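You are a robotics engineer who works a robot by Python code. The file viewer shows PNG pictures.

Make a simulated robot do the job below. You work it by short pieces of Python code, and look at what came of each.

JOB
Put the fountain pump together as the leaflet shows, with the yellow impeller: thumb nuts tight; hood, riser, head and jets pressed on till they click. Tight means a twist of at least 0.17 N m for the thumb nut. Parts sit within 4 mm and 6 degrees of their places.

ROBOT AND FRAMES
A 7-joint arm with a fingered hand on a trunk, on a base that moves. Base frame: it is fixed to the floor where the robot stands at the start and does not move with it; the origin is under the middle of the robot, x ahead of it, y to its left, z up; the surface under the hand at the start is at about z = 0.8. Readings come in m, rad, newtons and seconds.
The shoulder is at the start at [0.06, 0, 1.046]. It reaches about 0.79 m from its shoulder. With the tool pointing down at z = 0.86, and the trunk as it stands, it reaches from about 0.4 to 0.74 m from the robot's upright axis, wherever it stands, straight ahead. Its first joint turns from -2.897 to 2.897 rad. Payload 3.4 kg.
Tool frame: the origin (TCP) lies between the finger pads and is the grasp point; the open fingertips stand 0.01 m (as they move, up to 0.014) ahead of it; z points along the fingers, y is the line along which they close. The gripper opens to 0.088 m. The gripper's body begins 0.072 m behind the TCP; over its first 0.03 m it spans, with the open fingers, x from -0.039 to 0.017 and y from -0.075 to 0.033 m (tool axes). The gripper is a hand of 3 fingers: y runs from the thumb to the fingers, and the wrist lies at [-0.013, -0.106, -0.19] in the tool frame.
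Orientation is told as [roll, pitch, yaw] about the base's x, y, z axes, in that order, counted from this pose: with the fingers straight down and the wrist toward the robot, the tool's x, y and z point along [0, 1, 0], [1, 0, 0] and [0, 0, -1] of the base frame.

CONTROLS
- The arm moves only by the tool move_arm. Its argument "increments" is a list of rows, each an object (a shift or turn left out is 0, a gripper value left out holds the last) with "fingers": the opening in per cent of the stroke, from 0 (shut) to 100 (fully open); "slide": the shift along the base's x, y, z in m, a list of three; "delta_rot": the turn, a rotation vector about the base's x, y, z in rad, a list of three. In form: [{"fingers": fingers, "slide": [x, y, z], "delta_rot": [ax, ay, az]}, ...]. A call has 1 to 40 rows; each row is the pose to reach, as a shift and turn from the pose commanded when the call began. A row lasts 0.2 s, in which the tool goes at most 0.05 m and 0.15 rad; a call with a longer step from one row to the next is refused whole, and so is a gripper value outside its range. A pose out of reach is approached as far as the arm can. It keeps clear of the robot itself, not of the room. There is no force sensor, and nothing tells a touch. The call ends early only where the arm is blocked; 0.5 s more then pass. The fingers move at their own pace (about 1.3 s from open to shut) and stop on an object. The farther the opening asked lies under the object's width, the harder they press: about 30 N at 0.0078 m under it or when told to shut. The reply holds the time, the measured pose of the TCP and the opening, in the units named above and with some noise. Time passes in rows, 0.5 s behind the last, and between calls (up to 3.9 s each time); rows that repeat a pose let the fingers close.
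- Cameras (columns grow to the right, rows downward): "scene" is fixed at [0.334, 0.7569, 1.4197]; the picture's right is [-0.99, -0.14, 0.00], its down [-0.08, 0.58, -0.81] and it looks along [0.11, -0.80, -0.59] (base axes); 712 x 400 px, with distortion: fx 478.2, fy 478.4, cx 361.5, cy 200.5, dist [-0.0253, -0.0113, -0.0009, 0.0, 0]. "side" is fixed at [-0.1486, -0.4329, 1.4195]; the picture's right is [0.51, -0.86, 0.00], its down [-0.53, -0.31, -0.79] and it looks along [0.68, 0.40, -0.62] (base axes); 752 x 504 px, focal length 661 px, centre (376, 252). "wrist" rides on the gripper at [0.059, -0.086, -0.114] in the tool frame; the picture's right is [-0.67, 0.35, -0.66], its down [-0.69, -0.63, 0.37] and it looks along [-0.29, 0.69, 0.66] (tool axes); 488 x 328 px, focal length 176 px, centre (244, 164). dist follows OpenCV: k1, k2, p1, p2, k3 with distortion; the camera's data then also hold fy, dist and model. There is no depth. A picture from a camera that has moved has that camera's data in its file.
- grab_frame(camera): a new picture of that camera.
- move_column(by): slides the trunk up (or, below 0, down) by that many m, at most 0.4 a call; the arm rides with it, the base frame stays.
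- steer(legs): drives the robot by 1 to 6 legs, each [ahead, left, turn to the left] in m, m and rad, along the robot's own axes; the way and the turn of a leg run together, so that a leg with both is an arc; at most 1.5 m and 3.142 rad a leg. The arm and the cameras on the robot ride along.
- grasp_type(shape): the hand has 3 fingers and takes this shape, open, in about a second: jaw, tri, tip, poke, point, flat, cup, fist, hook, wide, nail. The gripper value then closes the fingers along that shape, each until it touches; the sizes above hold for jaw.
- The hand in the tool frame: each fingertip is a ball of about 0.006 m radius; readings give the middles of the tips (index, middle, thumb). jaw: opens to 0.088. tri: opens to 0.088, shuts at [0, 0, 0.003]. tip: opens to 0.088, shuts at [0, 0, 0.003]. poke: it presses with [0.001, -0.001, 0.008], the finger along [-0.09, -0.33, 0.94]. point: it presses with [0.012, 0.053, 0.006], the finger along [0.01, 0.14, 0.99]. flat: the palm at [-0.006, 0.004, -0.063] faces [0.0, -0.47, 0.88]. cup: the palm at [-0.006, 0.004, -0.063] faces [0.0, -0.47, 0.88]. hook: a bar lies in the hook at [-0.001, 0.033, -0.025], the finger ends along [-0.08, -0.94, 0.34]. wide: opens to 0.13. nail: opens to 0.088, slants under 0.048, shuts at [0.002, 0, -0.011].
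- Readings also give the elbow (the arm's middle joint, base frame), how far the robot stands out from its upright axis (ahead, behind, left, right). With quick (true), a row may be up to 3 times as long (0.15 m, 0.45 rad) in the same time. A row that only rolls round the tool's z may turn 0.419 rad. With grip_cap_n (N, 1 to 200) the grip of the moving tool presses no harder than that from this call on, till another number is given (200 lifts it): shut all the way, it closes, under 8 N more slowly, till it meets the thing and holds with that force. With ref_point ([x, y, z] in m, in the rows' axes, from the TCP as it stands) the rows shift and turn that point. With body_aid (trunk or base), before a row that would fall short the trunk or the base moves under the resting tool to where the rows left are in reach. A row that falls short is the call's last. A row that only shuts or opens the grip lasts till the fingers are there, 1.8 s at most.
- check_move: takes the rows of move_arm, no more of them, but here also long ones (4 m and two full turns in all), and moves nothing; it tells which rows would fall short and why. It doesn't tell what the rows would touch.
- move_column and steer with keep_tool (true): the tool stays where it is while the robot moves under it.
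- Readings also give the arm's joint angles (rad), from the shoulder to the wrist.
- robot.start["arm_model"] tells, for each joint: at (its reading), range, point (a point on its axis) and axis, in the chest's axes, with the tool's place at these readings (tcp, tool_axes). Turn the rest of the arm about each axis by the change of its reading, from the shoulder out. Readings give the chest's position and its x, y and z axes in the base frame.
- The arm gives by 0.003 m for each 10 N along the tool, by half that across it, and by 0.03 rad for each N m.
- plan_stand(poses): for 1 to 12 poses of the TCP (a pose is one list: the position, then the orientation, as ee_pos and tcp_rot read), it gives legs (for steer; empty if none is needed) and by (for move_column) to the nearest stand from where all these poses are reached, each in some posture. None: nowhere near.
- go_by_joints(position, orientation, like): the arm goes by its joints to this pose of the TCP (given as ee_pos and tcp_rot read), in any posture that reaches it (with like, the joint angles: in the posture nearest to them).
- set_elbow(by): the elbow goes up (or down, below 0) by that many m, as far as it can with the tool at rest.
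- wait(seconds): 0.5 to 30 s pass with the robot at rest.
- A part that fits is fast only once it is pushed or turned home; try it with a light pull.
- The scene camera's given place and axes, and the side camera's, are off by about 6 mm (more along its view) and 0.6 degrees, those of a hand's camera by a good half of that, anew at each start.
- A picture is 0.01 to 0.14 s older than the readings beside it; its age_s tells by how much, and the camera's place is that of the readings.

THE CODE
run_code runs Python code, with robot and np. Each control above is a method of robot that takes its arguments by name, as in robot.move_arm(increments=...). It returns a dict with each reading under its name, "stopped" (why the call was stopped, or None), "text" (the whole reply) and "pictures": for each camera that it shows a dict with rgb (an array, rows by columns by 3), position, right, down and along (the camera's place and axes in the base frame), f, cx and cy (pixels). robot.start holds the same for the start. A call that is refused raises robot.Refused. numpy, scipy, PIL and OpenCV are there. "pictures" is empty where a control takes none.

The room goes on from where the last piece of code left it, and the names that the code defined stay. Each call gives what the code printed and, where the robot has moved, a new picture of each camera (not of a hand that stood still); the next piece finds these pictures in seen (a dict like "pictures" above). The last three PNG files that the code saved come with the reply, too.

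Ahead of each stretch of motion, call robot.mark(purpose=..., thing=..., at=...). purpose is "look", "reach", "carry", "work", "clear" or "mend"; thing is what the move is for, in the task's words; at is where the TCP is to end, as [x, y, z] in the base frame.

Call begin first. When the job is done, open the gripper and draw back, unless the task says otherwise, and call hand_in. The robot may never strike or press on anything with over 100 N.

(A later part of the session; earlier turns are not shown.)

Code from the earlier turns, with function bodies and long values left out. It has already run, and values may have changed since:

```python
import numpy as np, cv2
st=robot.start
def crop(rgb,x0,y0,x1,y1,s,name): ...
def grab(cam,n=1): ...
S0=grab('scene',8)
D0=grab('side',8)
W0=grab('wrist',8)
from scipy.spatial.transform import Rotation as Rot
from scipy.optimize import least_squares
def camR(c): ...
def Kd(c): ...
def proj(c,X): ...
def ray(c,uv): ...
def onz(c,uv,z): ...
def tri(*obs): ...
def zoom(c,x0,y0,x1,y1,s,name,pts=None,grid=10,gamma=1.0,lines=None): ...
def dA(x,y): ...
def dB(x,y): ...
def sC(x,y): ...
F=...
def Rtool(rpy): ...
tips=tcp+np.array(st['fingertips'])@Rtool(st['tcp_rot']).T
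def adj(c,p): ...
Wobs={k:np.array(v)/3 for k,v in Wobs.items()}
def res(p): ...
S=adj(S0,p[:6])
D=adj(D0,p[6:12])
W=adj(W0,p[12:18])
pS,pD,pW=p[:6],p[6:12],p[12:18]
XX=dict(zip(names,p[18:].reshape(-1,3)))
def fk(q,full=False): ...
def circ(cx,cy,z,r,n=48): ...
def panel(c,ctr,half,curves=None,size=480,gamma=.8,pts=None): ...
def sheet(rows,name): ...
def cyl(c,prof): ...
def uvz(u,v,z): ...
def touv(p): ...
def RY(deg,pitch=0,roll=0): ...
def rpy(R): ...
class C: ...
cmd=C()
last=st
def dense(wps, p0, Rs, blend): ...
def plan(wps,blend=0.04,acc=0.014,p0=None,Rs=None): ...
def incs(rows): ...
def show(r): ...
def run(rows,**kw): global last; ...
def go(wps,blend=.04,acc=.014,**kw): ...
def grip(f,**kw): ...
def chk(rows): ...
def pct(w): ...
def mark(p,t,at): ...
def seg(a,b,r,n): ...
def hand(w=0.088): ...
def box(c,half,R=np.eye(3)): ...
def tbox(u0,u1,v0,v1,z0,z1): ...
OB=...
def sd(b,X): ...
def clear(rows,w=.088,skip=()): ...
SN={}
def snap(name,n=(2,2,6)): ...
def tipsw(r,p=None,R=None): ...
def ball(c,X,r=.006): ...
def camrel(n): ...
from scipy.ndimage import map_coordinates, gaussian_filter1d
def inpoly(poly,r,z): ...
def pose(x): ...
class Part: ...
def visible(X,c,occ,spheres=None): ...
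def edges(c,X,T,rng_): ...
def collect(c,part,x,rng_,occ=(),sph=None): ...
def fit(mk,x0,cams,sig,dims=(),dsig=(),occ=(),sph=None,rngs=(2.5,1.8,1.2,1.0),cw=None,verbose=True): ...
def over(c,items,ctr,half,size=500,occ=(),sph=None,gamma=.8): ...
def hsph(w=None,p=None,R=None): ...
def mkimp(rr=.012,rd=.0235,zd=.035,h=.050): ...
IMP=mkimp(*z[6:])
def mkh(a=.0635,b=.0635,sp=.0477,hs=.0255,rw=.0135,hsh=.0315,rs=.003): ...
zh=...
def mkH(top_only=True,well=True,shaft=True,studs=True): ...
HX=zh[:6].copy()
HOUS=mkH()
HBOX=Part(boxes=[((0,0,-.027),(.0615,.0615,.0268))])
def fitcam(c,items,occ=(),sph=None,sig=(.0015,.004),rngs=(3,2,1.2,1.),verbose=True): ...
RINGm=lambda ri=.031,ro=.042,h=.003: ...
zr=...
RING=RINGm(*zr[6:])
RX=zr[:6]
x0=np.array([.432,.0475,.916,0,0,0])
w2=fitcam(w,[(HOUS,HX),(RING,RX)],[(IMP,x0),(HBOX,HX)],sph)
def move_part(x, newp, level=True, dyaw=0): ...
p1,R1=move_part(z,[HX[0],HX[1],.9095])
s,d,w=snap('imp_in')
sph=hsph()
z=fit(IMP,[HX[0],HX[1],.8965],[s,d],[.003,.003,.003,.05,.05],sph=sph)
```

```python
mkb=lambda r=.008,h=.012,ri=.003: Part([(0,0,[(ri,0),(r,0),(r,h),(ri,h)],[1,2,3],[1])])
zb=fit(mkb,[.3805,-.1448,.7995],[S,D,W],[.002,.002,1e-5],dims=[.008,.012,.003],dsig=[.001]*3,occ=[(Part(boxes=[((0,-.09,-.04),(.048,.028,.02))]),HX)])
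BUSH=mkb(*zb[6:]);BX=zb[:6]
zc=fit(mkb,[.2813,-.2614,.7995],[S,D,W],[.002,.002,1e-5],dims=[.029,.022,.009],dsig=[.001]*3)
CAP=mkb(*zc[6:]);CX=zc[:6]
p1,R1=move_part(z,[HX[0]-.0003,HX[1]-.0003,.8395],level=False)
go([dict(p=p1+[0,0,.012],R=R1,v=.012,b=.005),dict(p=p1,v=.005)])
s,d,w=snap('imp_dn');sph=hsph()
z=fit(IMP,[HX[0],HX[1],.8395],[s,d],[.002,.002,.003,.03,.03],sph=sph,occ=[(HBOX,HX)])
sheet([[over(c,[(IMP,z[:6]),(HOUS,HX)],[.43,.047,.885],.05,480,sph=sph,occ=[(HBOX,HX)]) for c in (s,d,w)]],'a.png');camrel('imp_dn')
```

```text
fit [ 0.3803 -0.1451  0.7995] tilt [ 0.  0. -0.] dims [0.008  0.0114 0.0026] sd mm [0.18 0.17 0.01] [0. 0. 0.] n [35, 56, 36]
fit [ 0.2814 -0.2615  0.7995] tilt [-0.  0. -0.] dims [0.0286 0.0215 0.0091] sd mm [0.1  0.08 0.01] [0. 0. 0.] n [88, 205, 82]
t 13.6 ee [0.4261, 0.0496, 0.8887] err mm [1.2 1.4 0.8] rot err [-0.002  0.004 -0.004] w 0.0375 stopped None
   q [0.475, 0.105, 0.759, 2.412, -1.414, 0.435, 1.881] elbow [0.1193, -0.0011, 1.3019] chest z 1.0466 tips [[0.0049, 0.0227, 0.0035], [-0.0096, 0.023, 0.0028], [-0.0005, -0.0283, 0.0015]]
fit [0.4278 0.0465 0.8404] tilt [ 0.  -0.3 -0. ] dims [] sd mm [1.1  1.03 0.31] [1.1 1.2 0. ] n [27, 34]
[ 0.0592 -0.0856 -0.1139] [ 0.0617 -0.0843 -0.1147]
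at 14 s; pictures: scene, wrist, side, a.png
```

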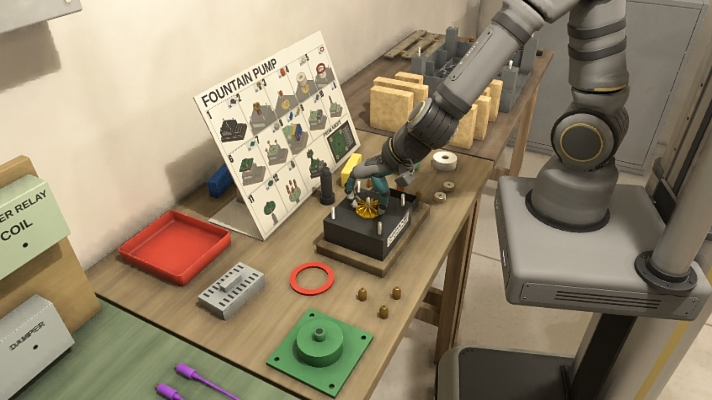

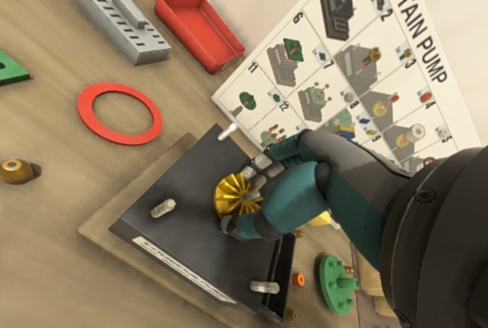

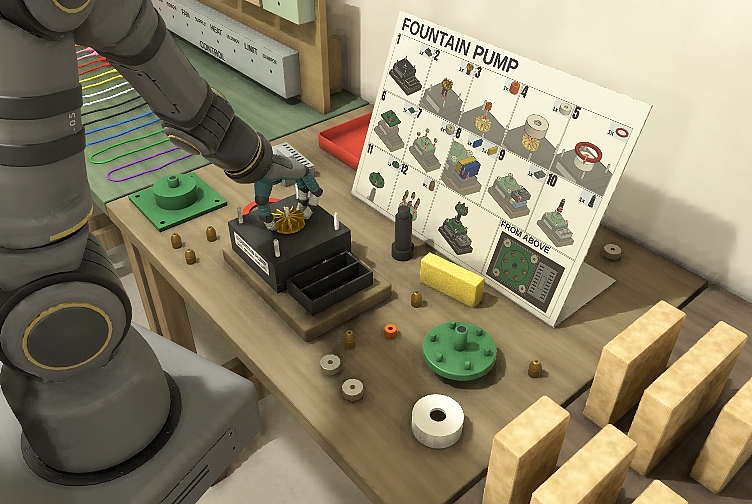

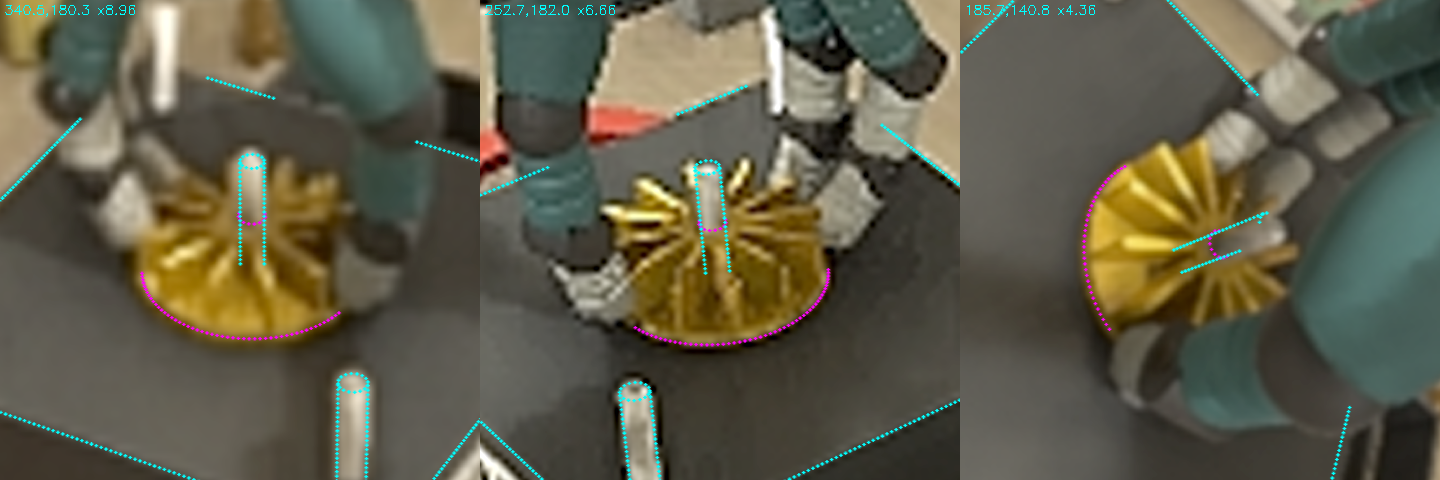

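```python
OB['riser']=box([.5347,-.0786,.843],[.014,.014,.043]); OB['pump']=box([HX[0],HX[1],.837],[.062,.062,.037],pose(HX)[1])
OB['studs']=box([HX[0],HX[1],.887],[.051,.051,.018],pose(HX)[1]); OB['head']=box([.3842,-.2393,.815],[.04,.04,.02])
mark('clear','yellow impeller',cmd.p+[0,0,.045])
grip(pct(.054))
Rb=RY(5); bias=np.array([.0012,.001,.0005])
gb=np.array([BX[0],BX[1],.8105])-Rb@[-.0015,-.0005,0]-bias
rows=plan([dict(p=cmd.p+[0,0,.055],v=.025,b=.025),dict(p=[.395,-.11,.935],R=Rb,f=pct(.032),b=.06),dict(p=gb+[0,0,.03],v=.03)])
print(len(rows),clear(rows[3:],.04),chk(rows+[(gb,Rb,None)]))
mark('reach','orange bush',gb)
run(rows)
s,d,w=snap('bush_pre');camrel('bush_pre');T=tipsw(last,cmd.p+bias,cmd.R)
sheet([[panel(c,[BX[0],BX[1],.825],.04,cyl(BX,[(.008,.7995),(.008,.811)])+[ball(c,x) for x in T],size=480) for c in (s,d,w)]],'a.png')
z=fit(IMP,[HX[0],HX[1],.8385],[s,d],[.001,.001,.003,.01,.01],occ=[(HBOX,HX)])
```

```text
t 14.8 ee [0.4258, 0.0496, 0.8885] err mm [0.9 1.4 0.6] rot err [-0.002  0.004 -0.004] w 0.0531 stopped None
   q [0.475, 0.103, 0.757, 2.414, -1.415, 0.433, 1.883] elbow [0.1193, -0.0011, 1.3019] chest z 1.0466 tips [[0.0044, 0.0319, 0.0044], [-0.0093, 0.0323, 0.0042], [-0.0004, -0.0342, 0.0031]]
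11 {'studs': (np.float64(0.026), 0), 'head': (np.float64(0.041), 7)} every row is in reach
fingertips at the last pose, as now bent (base frame): [[0.412, -0.137, 0.806], [0.413, -0.151, 0.806], [0.347, -0.147, 0.807]]
t 17.7 ee [0.3798, -0.1463, 0.8427] err mm [ 0.3 -1.7  2.7] rot err [-0.003 -0.004  0.001] w 0.0325 stopped None
   q [-0.194, 0.382, -0.878, 2.403, 1.721, 0.674, -2.208] elbow [0.181, -0.004, 1.2766] chest z 1.0462 tips [[0.0053, 0.022, 0.0029], [-0.0087, 0.0219, 0.0032], [0.0006, -0.0224, 0.0018]]
[ 0.0599 -0.0856 -0.1124] [ 0.0584 -0.0859 -0.1146]
fit [0.4273 0.0462 0.8403] tilt [ 0.1 -0.1 -0. ] dims [] sd mm [0.49 0.52 0.31] [0.5 0.5 0. ] n [33, 35]
at 18 s; pictures: scene, wrist, side, a.png
```

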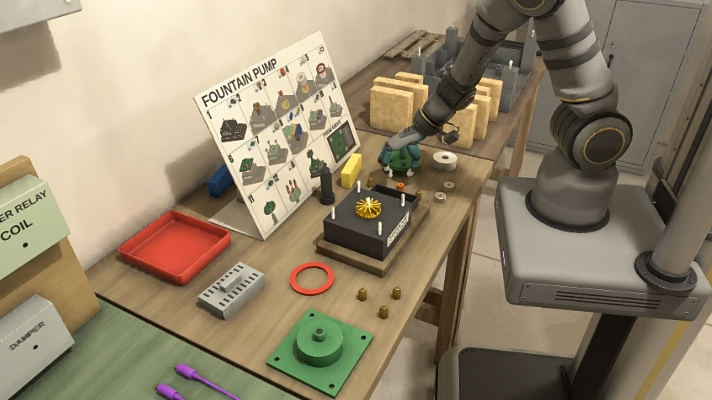

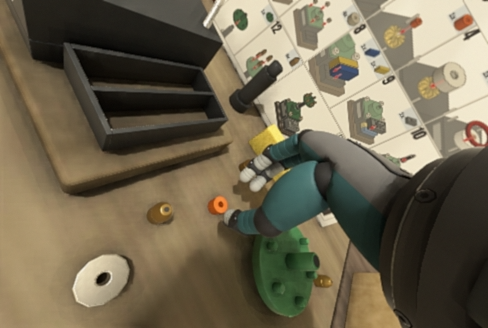

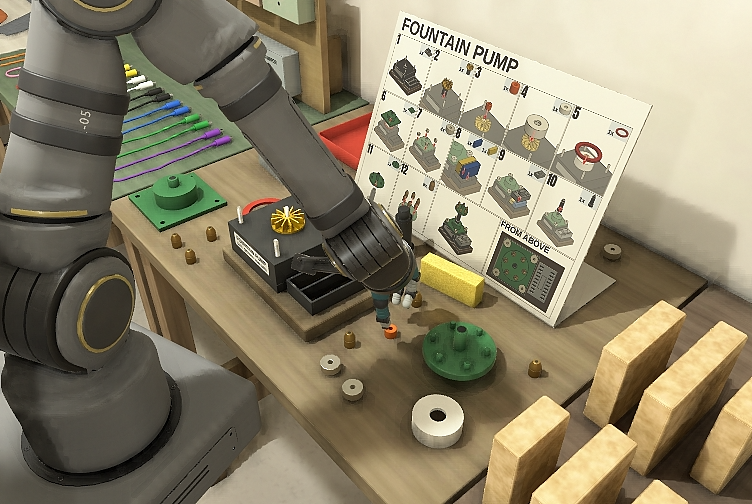

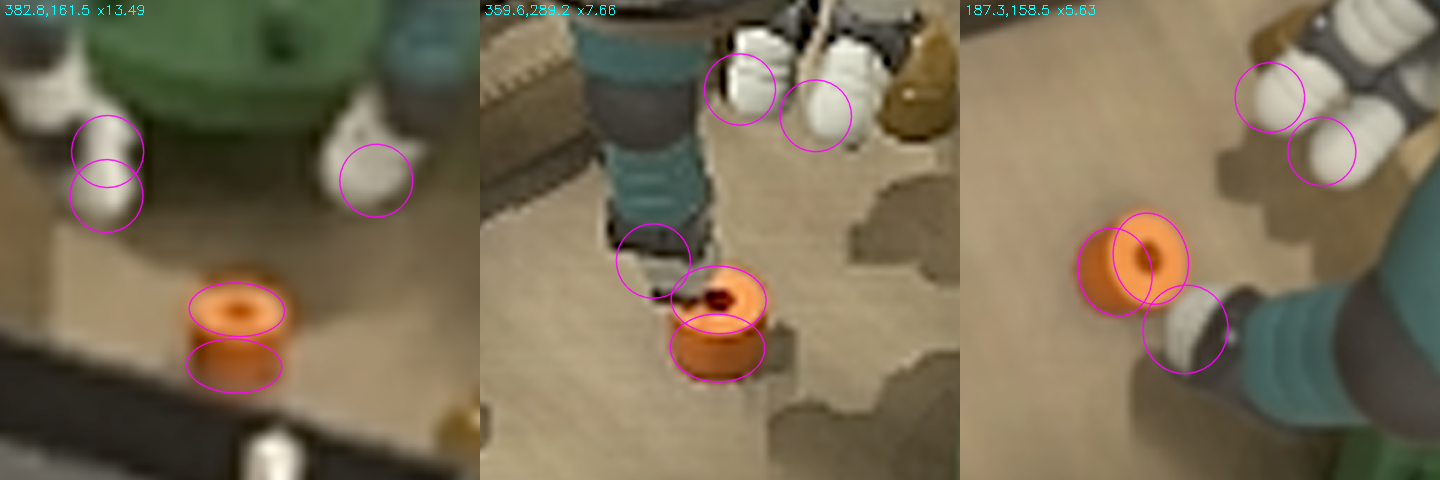

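```python
SN['start']=dict(S=S0,D=D0,W=W0,r=st,p=np.array(st['ee_pos']),R=RY(0))
def mkbox(a=.048,b=.026,h=.02,t=.002):   # filter box rim, origin at rim centre
    k=[(a,b,0),(a,-b,0),(-a,-b,0),(-a,b,0)]; 
    return Part(segs=[(k[1],k[2]),(k[0],k[1]),(k[2],k[3])]+[(p,(p[0],p[1],-h)) for p in k[1:3]]+[((a,-b,-h),(-a,-b,-h))],boxes=[])
for n,uv in [('rim FR',(312,300.7)),('rim FL',(286.6,280)),('rim BL',(347.5,251.3)),('rim BR',(372.6,272))]:
    pass
print(tri((S,(418.3,196.5)),(D,(312.3,301))),tri((S,(377.3,184.5)),(D,(372.6,271.6))))
s,d,w=[adj(SN['bush_pre'][k],p) for k,p in zip('SDW',(pS,pD,pW))]
zoom(w,0,0,260,220,5,'a.png',grid=10,gamma=.6)
zoom(D,270,235,400,345,10,'b.png',grid=10,gamma=.6)
w=adj(SN['imp_over']['W'],pW); zoom(w,0,80,340,328,4,'c.png',grid=10,gamma=.8,pts=proj(w,np.array(list(XX.values()))))
```

```text
(array([ 0.3385, -0.0529,  0.8475]), [array([-0.4, -0.3]), array([-0.6,  0.6])]) (array([ 0.4278, -0.0884,  0.8462]), [array([-0.5, -0.5]), array([-0.8,  0.9])])
at 18 s; pictures: a.png, b.png, c.png
```

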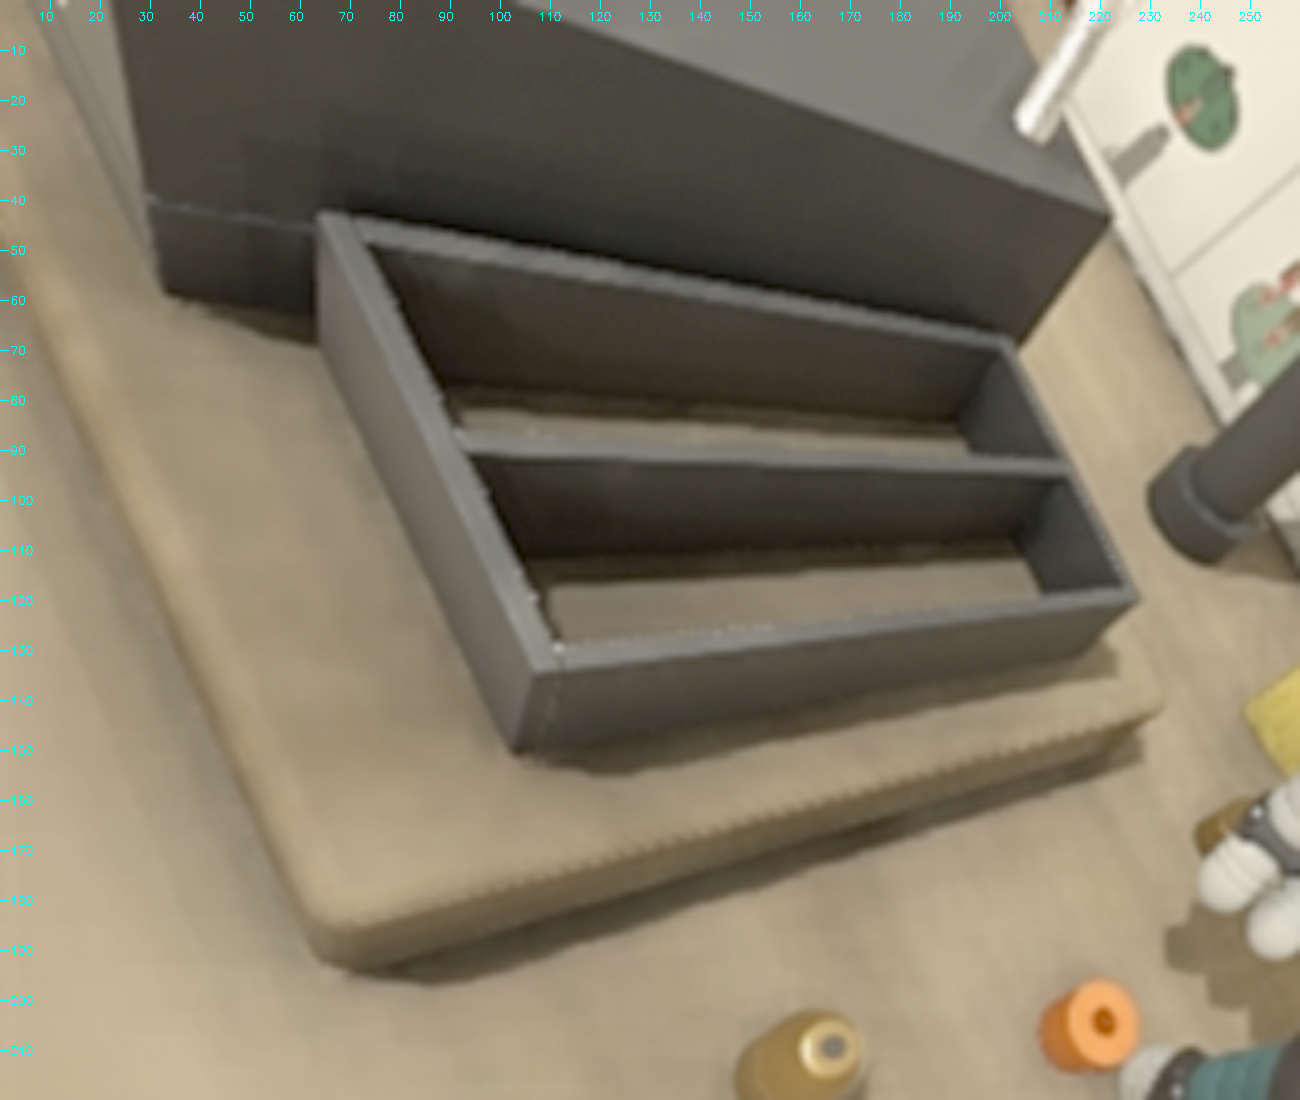

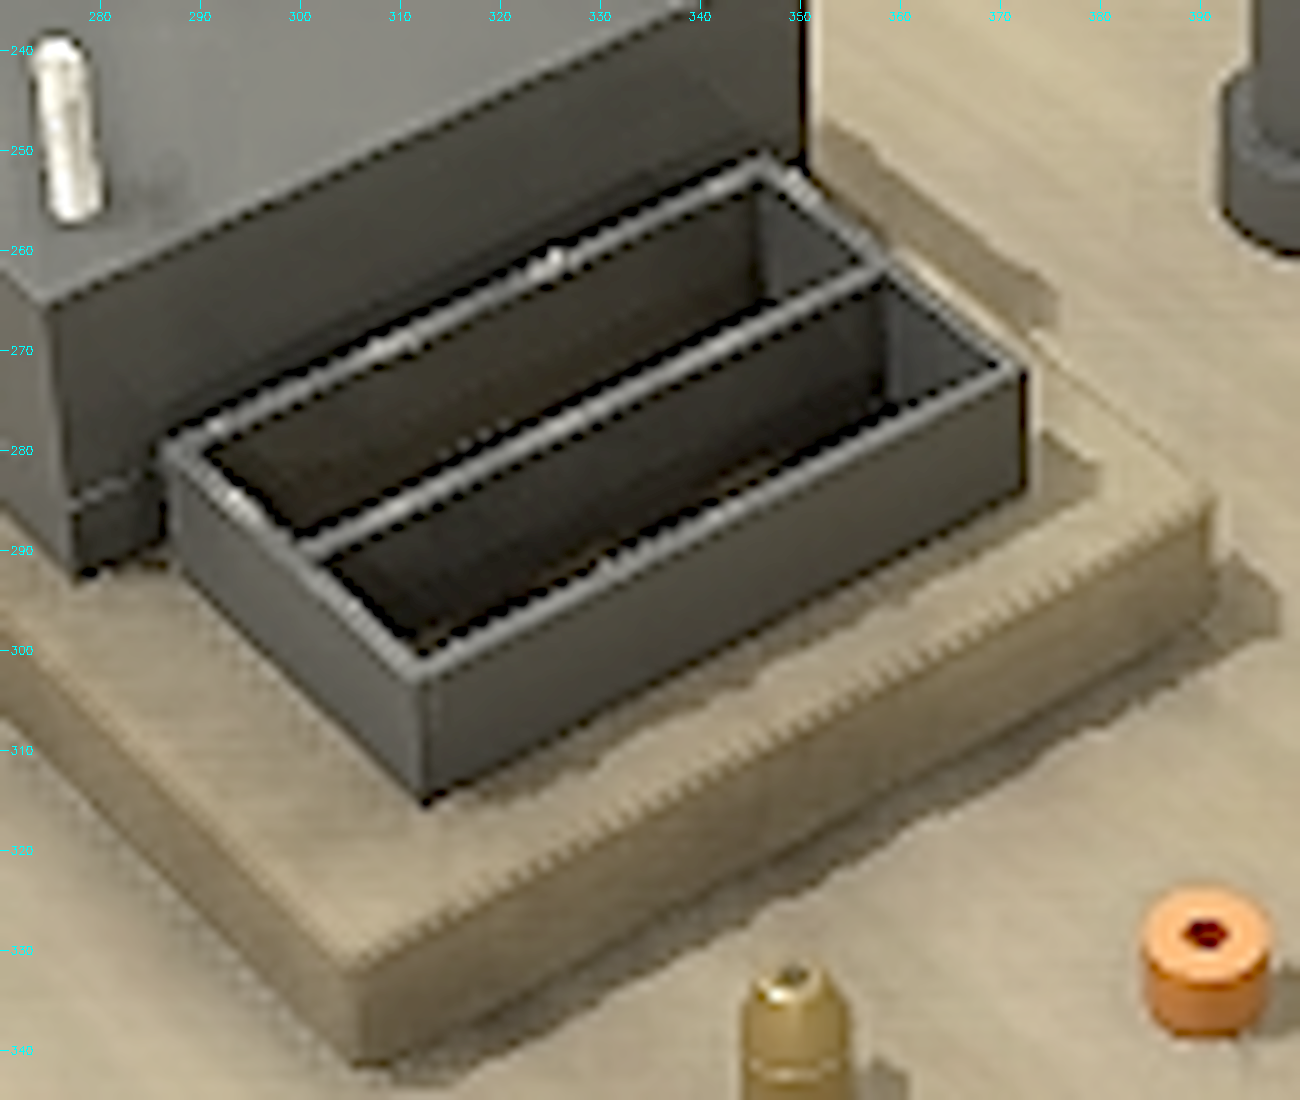

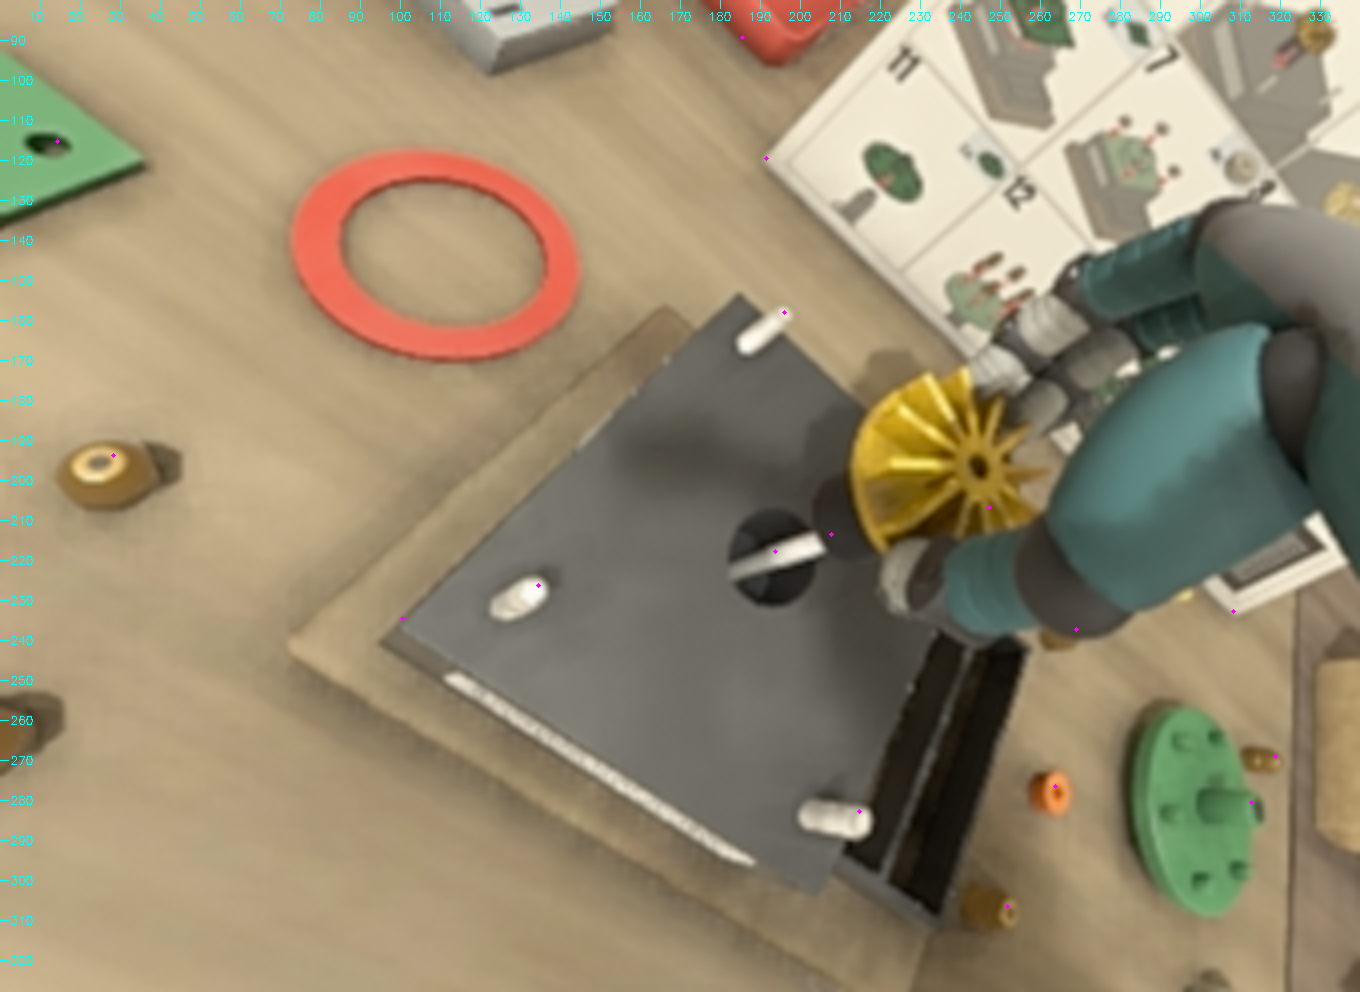

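```python
OBS={k:{'S':v[0],'D':v[1]} for k,v in F.items()}
for k,v in Wobs.items(): OBS[k]['start']=v
for k,v in dict(cover_h1=(48,144),jetA=(99,463),leaf_BL=(764,160),stud_BL_top=(784,315),stud_FL_top=(536,591),stud_FR_top=(859,821),well=(773,557),bush=(1055,793),jetD=(1009,913),jetF=(1275,762),head_top=(1257,810),leaf_BR=(1234,616),hous_FL=(398,625)).items(): OBS[k]['imp_over']=(v[0]/4,80+v[1]/4)
for k,v in dict(bush=(1104,1021),jetD=(833,1046),rimFR=(537,671),rimBR=(1139,598),rimFL=(317,212),rimBL=(1009,340)).items(): OBS.setdefault(k,{})['bush_pre']=(v[0]/5,v[1]/5)
for k,v in dict(rimFR=(421,680),rimBR=(1029,370),rimFL=(160,445),rimBL=(763,152)).items(): OBS[k]['D']=(270+v[0]/10,235+v[1]/10)
OBS['imp_top']['imp_pre']=(219.5,203); OBS['nut1']['bush_pre']=(104,278)
XX.update(rimFR=np.array([.3385,-.0529,.847]),rimBR=np.array([.4278,-.0884,.847]),rimFL=np.array([.357,-.003,.847]),rimBL=np.array([.446,-.038,.847]))
sn=['start','imp_pre','imp_over','bush_pre']; names=list(OBS)
def camsof(p):
    cs={'S':adj(S0,p[:6]),'D':adj(D0,p[6:12])}
    for i,n in enumerate(sn):
        c=adj(adj(SN[n]['W'],p[12:18]),p[19+6*i:25+6*i]); c['f']=175.5*(1+p[18]); cs[n]=c
    return cs
n0=19+6*len(sn)
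def res(p):
    cs=camsof(p);X=p[n0:].reshape(-1,3);r=[]
    for n,c in cs.items():
        ii=[i for i,k in enumerate(names) if n in OBS[k]]
        r.append((proj(c,X[ii])-np.array([OBS[names[i]][n] for i in ii])).ravel()/.45)
    r.append((proj(cs['D'],tips+[.0015,0,0])-[[543.5,164],[555.5,168.5],[512.8,211.8]]).ravel()/1.5)
    r.append((proj(cs['S'],tips[[0,2]]+[.0015,0,0])-[[375.5,53],[420,53.5]]).ravel()/1.)
    sg=np.array([.005,.005,.008,.008,.008,.008])
    r+= [p[:6]/sg,p[6:12]/sg,p[12:18]/sg*2,[p[18]/.003],p[19:n0]/np.tile([.0005]*3+[.0015]*3,len(sn))]
    for ks in (['jetA','jetB','jetC','jetD','jetE','jetF'],['cover_h1','cover_h2','cover_h3'],['leaf_BL','leaf_BR'],['rimFR','rimBR','rimFL','rimBL']):
        z=X[[names.index(k) for k in ks],2]; r.append((z-z.mean())/.0005)
    return np.concatenate(r)
o=least_squares(res,np.r_[pS,pD,pW,np.zeros(n0-18),np.array([XX[k] for k in names]).ravel()],x_scale=.01,loss='soft_l1')
p=o.x;print(p[:18].reshape(3,6),p[18],p[19:n0].reshape(-1,6),np.sqrt(np.mean(o.fun**2)))
X2=dict(zip(names,p[n0:].reshape(-1,3)))
for k in names: print(k,X2[k],((X2[k]-XX[k])*1e3).round(1))
```

```text
[[ 0.0022 -0.0037  0.0016 -0.0001  0.0102 -0.0021]
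 [ 0.0038  0.0015 -0.0028  0.0062  0.0025  0.0027]
 [-0.0016 -0.001  -0.001   0.0003  0.0033  0.0001]] 1.9063237958260976e-05 [[-0.0002  0.     -0.0004  0.0007  0.0014  0.0001]
 [-0.     -0.      0.     -0.      0.     -0.    ]
 [-0.0001 -0.0002  0.0001 -0.0012 -0.0003  0.0003]
 [ 0.0003  0.0001  0.0002  0.0004 -0.0004 -0.0004]] 0.4415938965057204
stud_FL_top [0.3992 0.1074 0.9006] [-0.6 -0.6  1.1]
stud_FR_top [0.3656 0.0187 0.9008] [-0.6 -0.4  1.1]
stud_BL_top [0.489  0.0741 0.8996] [-0.9 -0.3  1.1]
stud_BR_top [ 0.4551 -0.0149  0.8997] [-0.6 -0.2  0.7]
shaft_top [0.4269 0.0459 0.9063] [-0.7 -0.2  1. ]
well [0.4268 0.0466 0.8749] [-0.7 -0.1  1. ]
hous_FL [0.3911 0.1256 0.8734] [-0.6 -0.6  1.1]
cover_h1 [0.4935 0.2487 0.8073] [-1.7 -0.2  1.2]
cover_h2 [0.4031 0.2814 0.8075] [-1.5 -0.5  1.2]
cover_h3 [0.4361 0.3715 0.8073] [-1.9 -0.4  1.3]
cover_top [0.4649 0.31   0.8477] [-1.6 -0.3  1.1]
imp_top [0.6412 0.1129 0.8512] [-1.3  0.4  0.7]
bush [ 0.3803 -0.1449  0.8121] [-0.2 -0.   1. ]
cap [ 0.2816 -0.2615  0.8225] [ 0.4 -0.1  1.2]
nut1 [ 0.291  -0.1115  0.8144] [-0.3 -0.7  1.5]
nut2 [ 0.2717 -0.1556  0.8148] [-0.2 -0.4  1.5]
jetA [0.4175 0.1933 0.8222] [-1.7  0.   1.2]
jetB [0.3602 0.1814 0.822 ] [-1.2 -0.5  1.4]
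jetC [0.3778 0.2266 0.8221] [-1.3 -0.5  1.3]
jetD [ 0.3381 -0.109   0.8224] [ 0.1 -0.3  1.1]
jetE [ 0.4484 -0.1464  0.8221] [-0.5  0.   1.2]
jetF [ 0.4124 -0.3274  0.8219] [-0.1  0.5  1.1]
head_top [ 0.3838 -0.2394  0.856 ] [-0.4 -0.1  1.8]
leaf_BL [0.6299 0.0743 0.8049] [-1.2  0.7  0.8]
leaf_BR [ 0.4978 -0.3243  0.8047] [-0.2  0.7  1. ]
rimFR [ 0.3366 -0.0536  0.8472] [-1.9 -0.7  0.2]
rimBR [ 0.4297 -0.0882  0.8469] [ 1.9  0.2 -0.1]
rimFL [0.3569 0.0018 0.8471] [-0.1  4.8  0.1]
rimBL [ 0.4503 -0.0334  0.8471] [4.3 4.6 0.1]
at 18 s; pictures: none, as the robot has not moved
```

```python
pS,pD,pW=p[:6].copy(),p[6:12].copy(),p[12:18].copy(); XX=X2; ZT=.8007
S,D,W=adj(S0,pS),adj(D0,pD),adj(W0,pW)
def cams(n): return [adj(SN[n][k],q) for k,q in zip('SDW',(pS,pD,pW))]
HX=fit(HOUS,[.4268,.0463,.8747,0,0,np.radians(-20.7)],[S,D,cams('imp_over')[2]],[.002,.002,.002,1e-5,1e-5,.02],occ=[(HBOX,HX+[-.0007,0,.001,0,0,0])],cw=[1,1,.3])
RX=fit(RING,[.514,.161,ZT],[S,D,cams('imp_over')[2]],[.002,.002,1e-5])
BX=fit(BUSH,[.3803,-.145,ZT],[D,W,cams('bush_pre')[2]],[.002,.002,1e-5])
CX=fit(CAP,[.2816,-.2615,ZT],[S,D,W],[.002,.002,1e-5])
OFF=np.array([.0597,-.0856,-.1134]); CR=np.mean([camR(SN[n]['W'])@Rtool(SN[n]['r']['tcp_rot']) for n in SN],0); u_,_,v_=np.linalg.svd(CR); CR=u_@v_
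def true_pose(n):
    w=SN[n]['W']; R=camR(w).T@CR; p=w['position']-R@OFF
    r=SN[n]['r']; return .7*p+.3*np.array(r['ee_pos']),R
for n in SN:
    p_,R_=true_pose(n); print(n,((p_-SN[n]['p'])*1e3).round(1),(Rot.from_matrix(R_@SN[n]['R'].T).as_rotvec()*1e3).round(1))
def err(n): return true_pose(n)[0]-SN[n]['p']
gb=np.array([BX[0],BX[1],ZT+.0105])-cmd.R@[-.0015,-.0003,0]-err('bush_pre')
go([dict(p=gb+[0,0,.012],v=.015),dict(p=gb,v=.008)],blend=.008)
grip(0,grip_cap_n=8)
s,d,w=snap('bush_grip');print(err('bush_grip'))
sheet([[over(c,[(BUSH,BX)],[BX[0],BX[1],.81],.025,480) for c in (s,d,w)]],'a.png')
```

```text
fit [0.4267 0.0462 0.8746] tilt [ -0.    0.  -20.6] dims [] sd mm [0.08 0.08 0.09] [0.  0.  0.1] n [302, 422, 342]
fit [0.5138 0.1612 0.8007] tilt [-0.  0. -0.] dims [] sd mm [0.09 0.08 0.01] [0. 0. 0.] n [158, 99, 163]
fit [ 0.3799 -0.1448  0.8007] tilt [-0. -0. -0.] dims [] sd mm [0.11 0.11 0.01] [0. 0. 0.] n [57, 26, 69]
fit [ 0.2817 -0.2616  0.8007] tilt [-0.  0.  0.] dims [] sd mm [0.09 0.08 0.01] [0. 0. 0.] n [90, 205, 50]
imp_pre [ 0.8  1.  -1.5] [-2.3  2.1 -1.9]
imp_grip [0.6 0.4 0.7] [-4.3  2.3 -3.6]
imp_over [2.1 0.7 0.9] [-3.6  1.4 -2.7]
imp_in [ 1.9 -0.2  0.4] [-3.   2.2 -2.3]
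imp_dn [1.3 1.  1.3] [-4.   2.3 -2.5]
bush_pre [ 0.4 -1.4  2. ] [-1.7 -4.6  2.9]
start [ 1.5 -0.1  0. ] [ 0.8 -0.  -0.8]
t 19.5 ee [0.3807, -0.1406, 0.8099] err mm [1.  1.3 0.7] rot err [-0.001 -0.006  0.003] w 0.0328 stopped None
   q [-0.148, 0.524, -0.803, 2.398, 1.915, 0.744, -2.347] elbow [0.2129, -0.0026, 1.2587] chest z 1.0462 tips [[0.0053, 0.022, 0.0029], [-0.0087, 0.0219, 0.0032], [0.0006, -0.0224, 0.0018]]
t 20.4 ee [0.3824, -0.1415, 0.8108] err mm [2.7 0.4 1.6] rot err [-0.    -0.008  0.003] w 0.0177 stopped None
   q [-0.148, 0.522, -0.803, 2.398, 1.915, 0.745, -2.347] elbow [0.2129, -0.0026, 1.2587] chest z 1.0462 tips [[0.0054, 0.0151, 0.0043], [-0.0094, 0.0122, 0.0034], [-0.0004, -0.0175, 0.0032]]
[0.0015 0.0003 0.002 ]
at 21 s; pictures: scene, wrist, side, a.png
```

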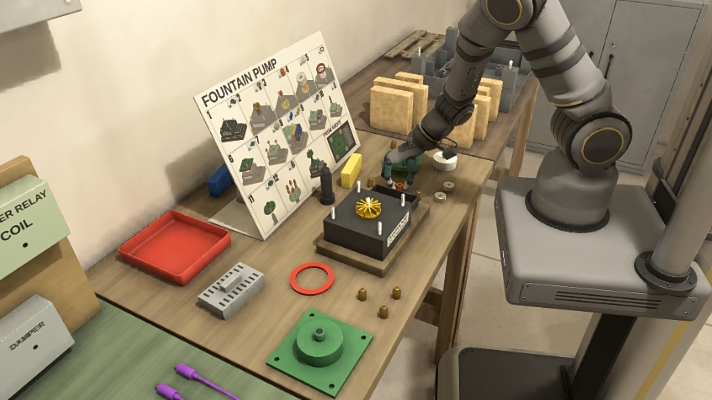

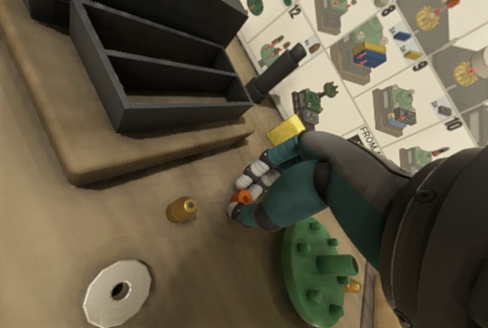

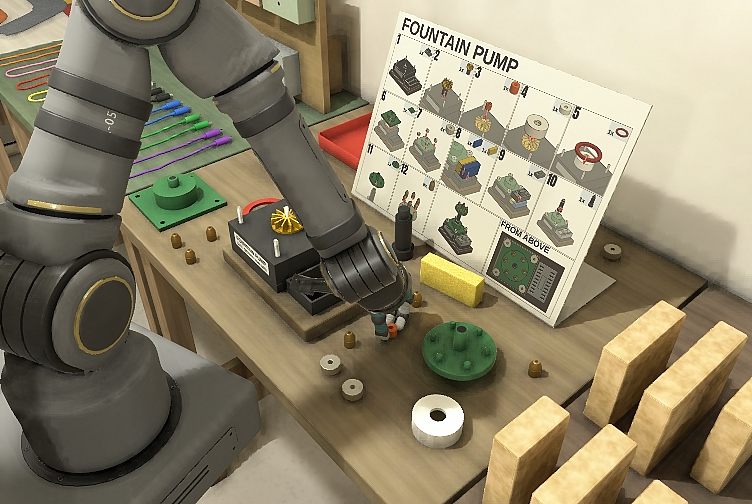

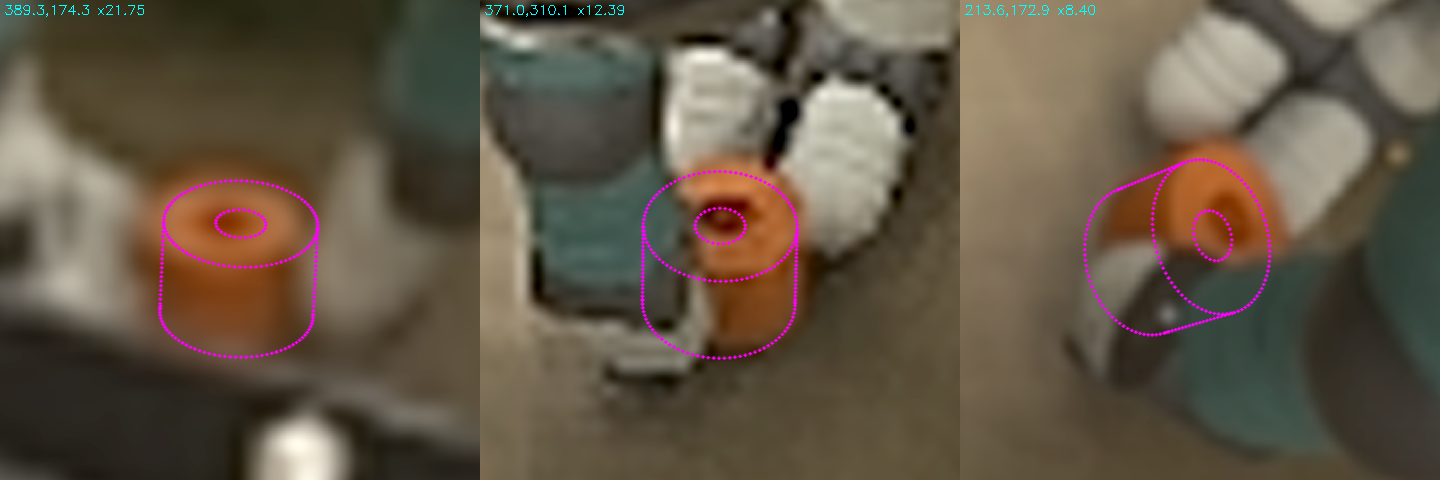

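```python
def xof(p,R):
    zax=R[:,2]; ax_=np.cross([0,0,1.],zax); a=np.arcsin(min(1,np.linalg.norm(ax_))); rv=ax_/(np.linalg.norm(ax_)+1e-12)*a
    Ry=Rot.from_rotvec(rv).as_matrix().T@R; return np.r_[p,rv[:2],np.arctan2(Ry[1,0],Ry[0,0])]
def intool(x,n):
    p,R=true_pose(n); q,Q=pose(x); return (q-p)@R,R.T@Q
def fromtool(h,n):
    p,R=true_pose(n); return xof(p+R@h[0],R@h[1])
z=fit(BUSH,BX+[.0015,.0005,.0005,0,0,0],[s,d,w],[.002,.002,.001,.03,.03],sph=hsph(.024))
held=intool(z,'bush_grip');print(held[0])
Rp=RY(-20); E=np.array([.0015,.0005,.001])
tgt=np.array([HX[0],HX[1],.913])-Rp@held[0]-E
rows=plan([dict(p=cmd.p+[0,0,.10],v=.04,b=.05),dict(p=tgt+[-.01,-.05,.022],R=Rp,b=.05),dict(p=tgt+[0,0,.015],b=.012),dict(p=tgt,v=.012)])
print(len(rows),clear(rows,.02)); mark('carry','orange bush',tgt-[0,0,.02]); run(rows)
s,d,w=snap('bush_over');print(err('bush_over'))
x0=fromtool(held,'bush_over'); IX=np.array([HX[0],HX[1],.8414,0,0,0])
SH=Part([(0,0,[(0,.017),(.0025,.017),(.0025,.0315),(0,.0315)],[2],[1])]); HO2=mkH(well=False,shaft=False)
sph=hsph(.024)
w2=fitcam(w,[(HO2,HX),(RING,RX)],[(IMP,IX),(HBOX,HX)],hsph(),sig=(.0007,.002))
z=fit(BUSH,x0,[s,d,w2],[.002,.002,.002,.04,.04],sph=sph);print(x0)
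sheet([[over(c,[(BUSH,z),(SH,HX)],[HX[0],HX[1],.912],.025,480,sph=sph) for c in (s,d,w2)]],'a.png')
```

```text
fit [ 0.3822 -0.1452  0.801 ] tilt [ 0.2  0.3 -0. ] dims [] sd mm [0.44 0.3  0.32] [1.3 1.5 0. ] n [34, 23, 32]
[-0.0038  0.0007  0.0102]
11 {'pump': (np.float64(0.038), 10), 'studs': (np.float64(0.007), 10), 'head': (np.float64(0.042), 0)}
t 24.3 ee [0.427, 0.0494, 0.9239] err mm [ 1.2 -0.1  1.7] rot err [ 0.002 -0.003  0.005] w 0.0076 stopped None
   q [0.59, -0.038, 0.852, 2.377, -0.962, 0.398, 1.445] elbow [0.0821, 0.0154, 1.3078] chest z 1.0466 tips [[0.005, 0.005, 0.0033], [-0.0086, 0.0076, 0.0036], [-0.0001, -0.0135, 0.0017]]
[0.0016 0.0004 0.0009]
cam [ 0.5  0.8  1.4 -2.1  3.   1.4] n 474 med px 0.17
fit [0.4258 0.0444 0.9133] tilt [  1.1   0.1 -24.8] dims [] sd mm [0.28 0.28 0.22] [1.5 1.6 0. ] n [28, 55, 18]
[ 0.4269  0.0461  0.9129  0.0085  0.0001 -0.4333]
at 24 s; pictures: scene, wrist, side, a.png
```

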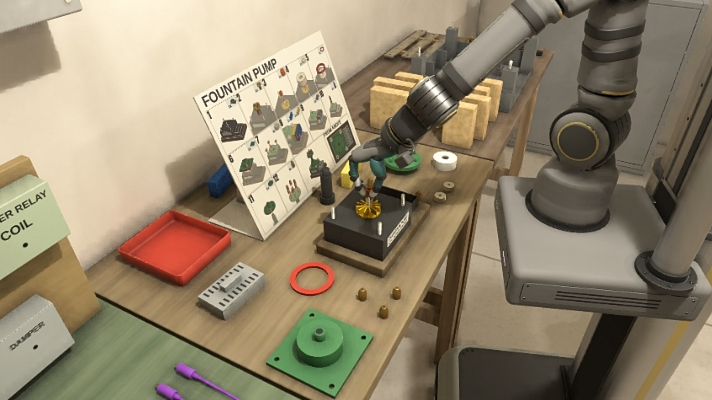

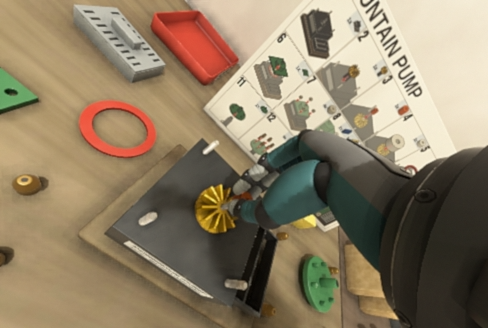

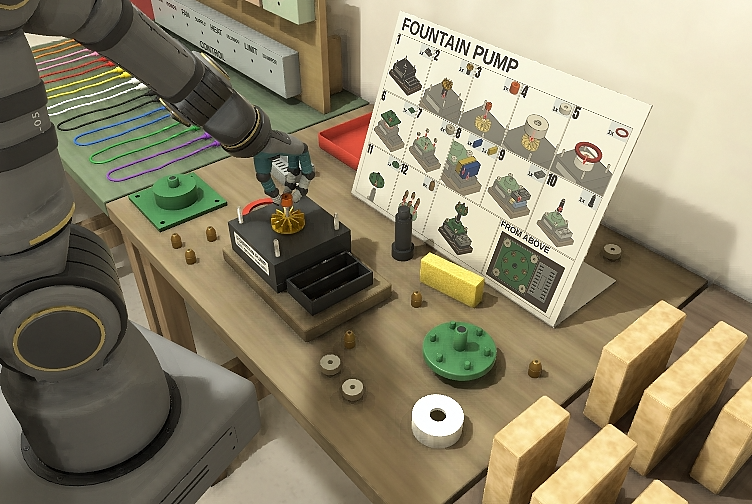

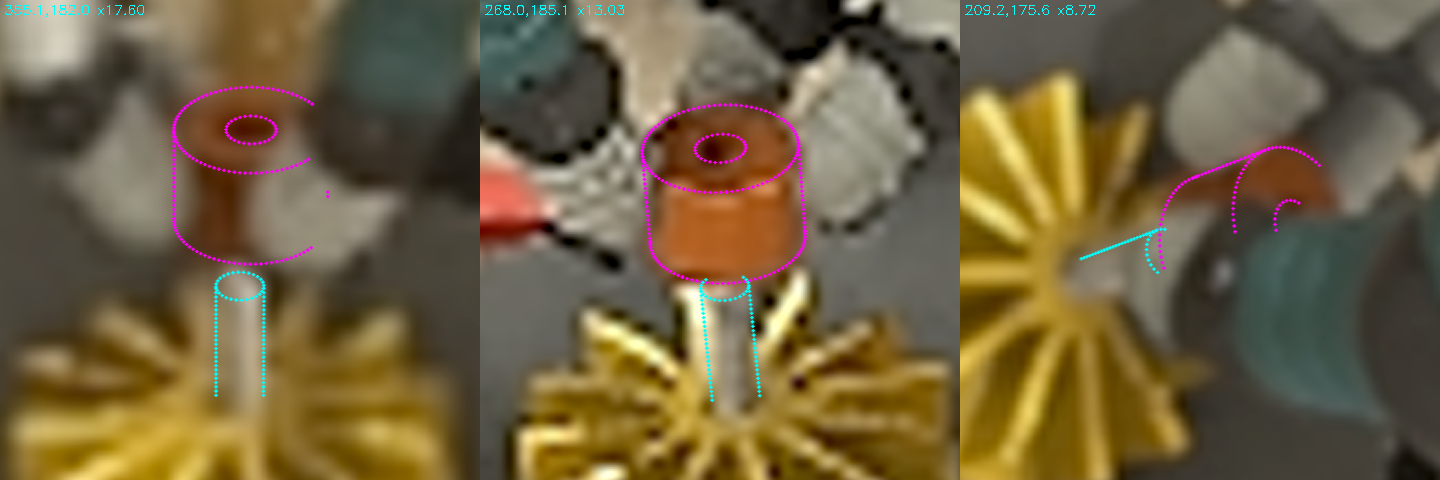

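```python
p1=cmd.p+[.0008,.0017,-.004]
go([dict(p=p1,v=.004,b=.001),dict(p=p1-[0,0,.008],v=.003)])
s,d,w=snap('bush_in');print(err('bush_in'))
sph=hsph(.02)
z=fit(BUSH,[HX[0],HX[1],.9013],[s,d],[.002,.002,.003,.04,.04],sph=sph)
sheet([[over(c,[(BUSH,z),(SH,HX)],[HX[0],HX[1],.905],.025,480,sph=sph) for c in (s,d,w)]],'a.png')
```

```text
t 25.5 ee [0.4287, 0.0503, 0.9097] err mm [ 2.1 -0.9 -0.5] rot err [ 0.002 -0.003  0.005] w 0.0073 stopped None
   q [0.585, 0.024, 0.86, 2.381, -1.126, 0.414, 1.6] elbow [0.098, 0.0062, 1.3075] chest z 1.0466 tips [[0.005, 0.005, 0.0033], [-0.0096, 0.0075, 0.0029], [-0.0001, -0.0135, 0.0017]]
[ 0.0017 -0.0009  0.0015]
fit [0.4271 0.0458 0.9013] tilt [0.1 1.9 0. ] dims [] sd mm [0.46 0.41 0.28] [1.7 1.8 0. ] n [26, 54]
at 26 s; pictures: scene, wrist, side, a.png
```

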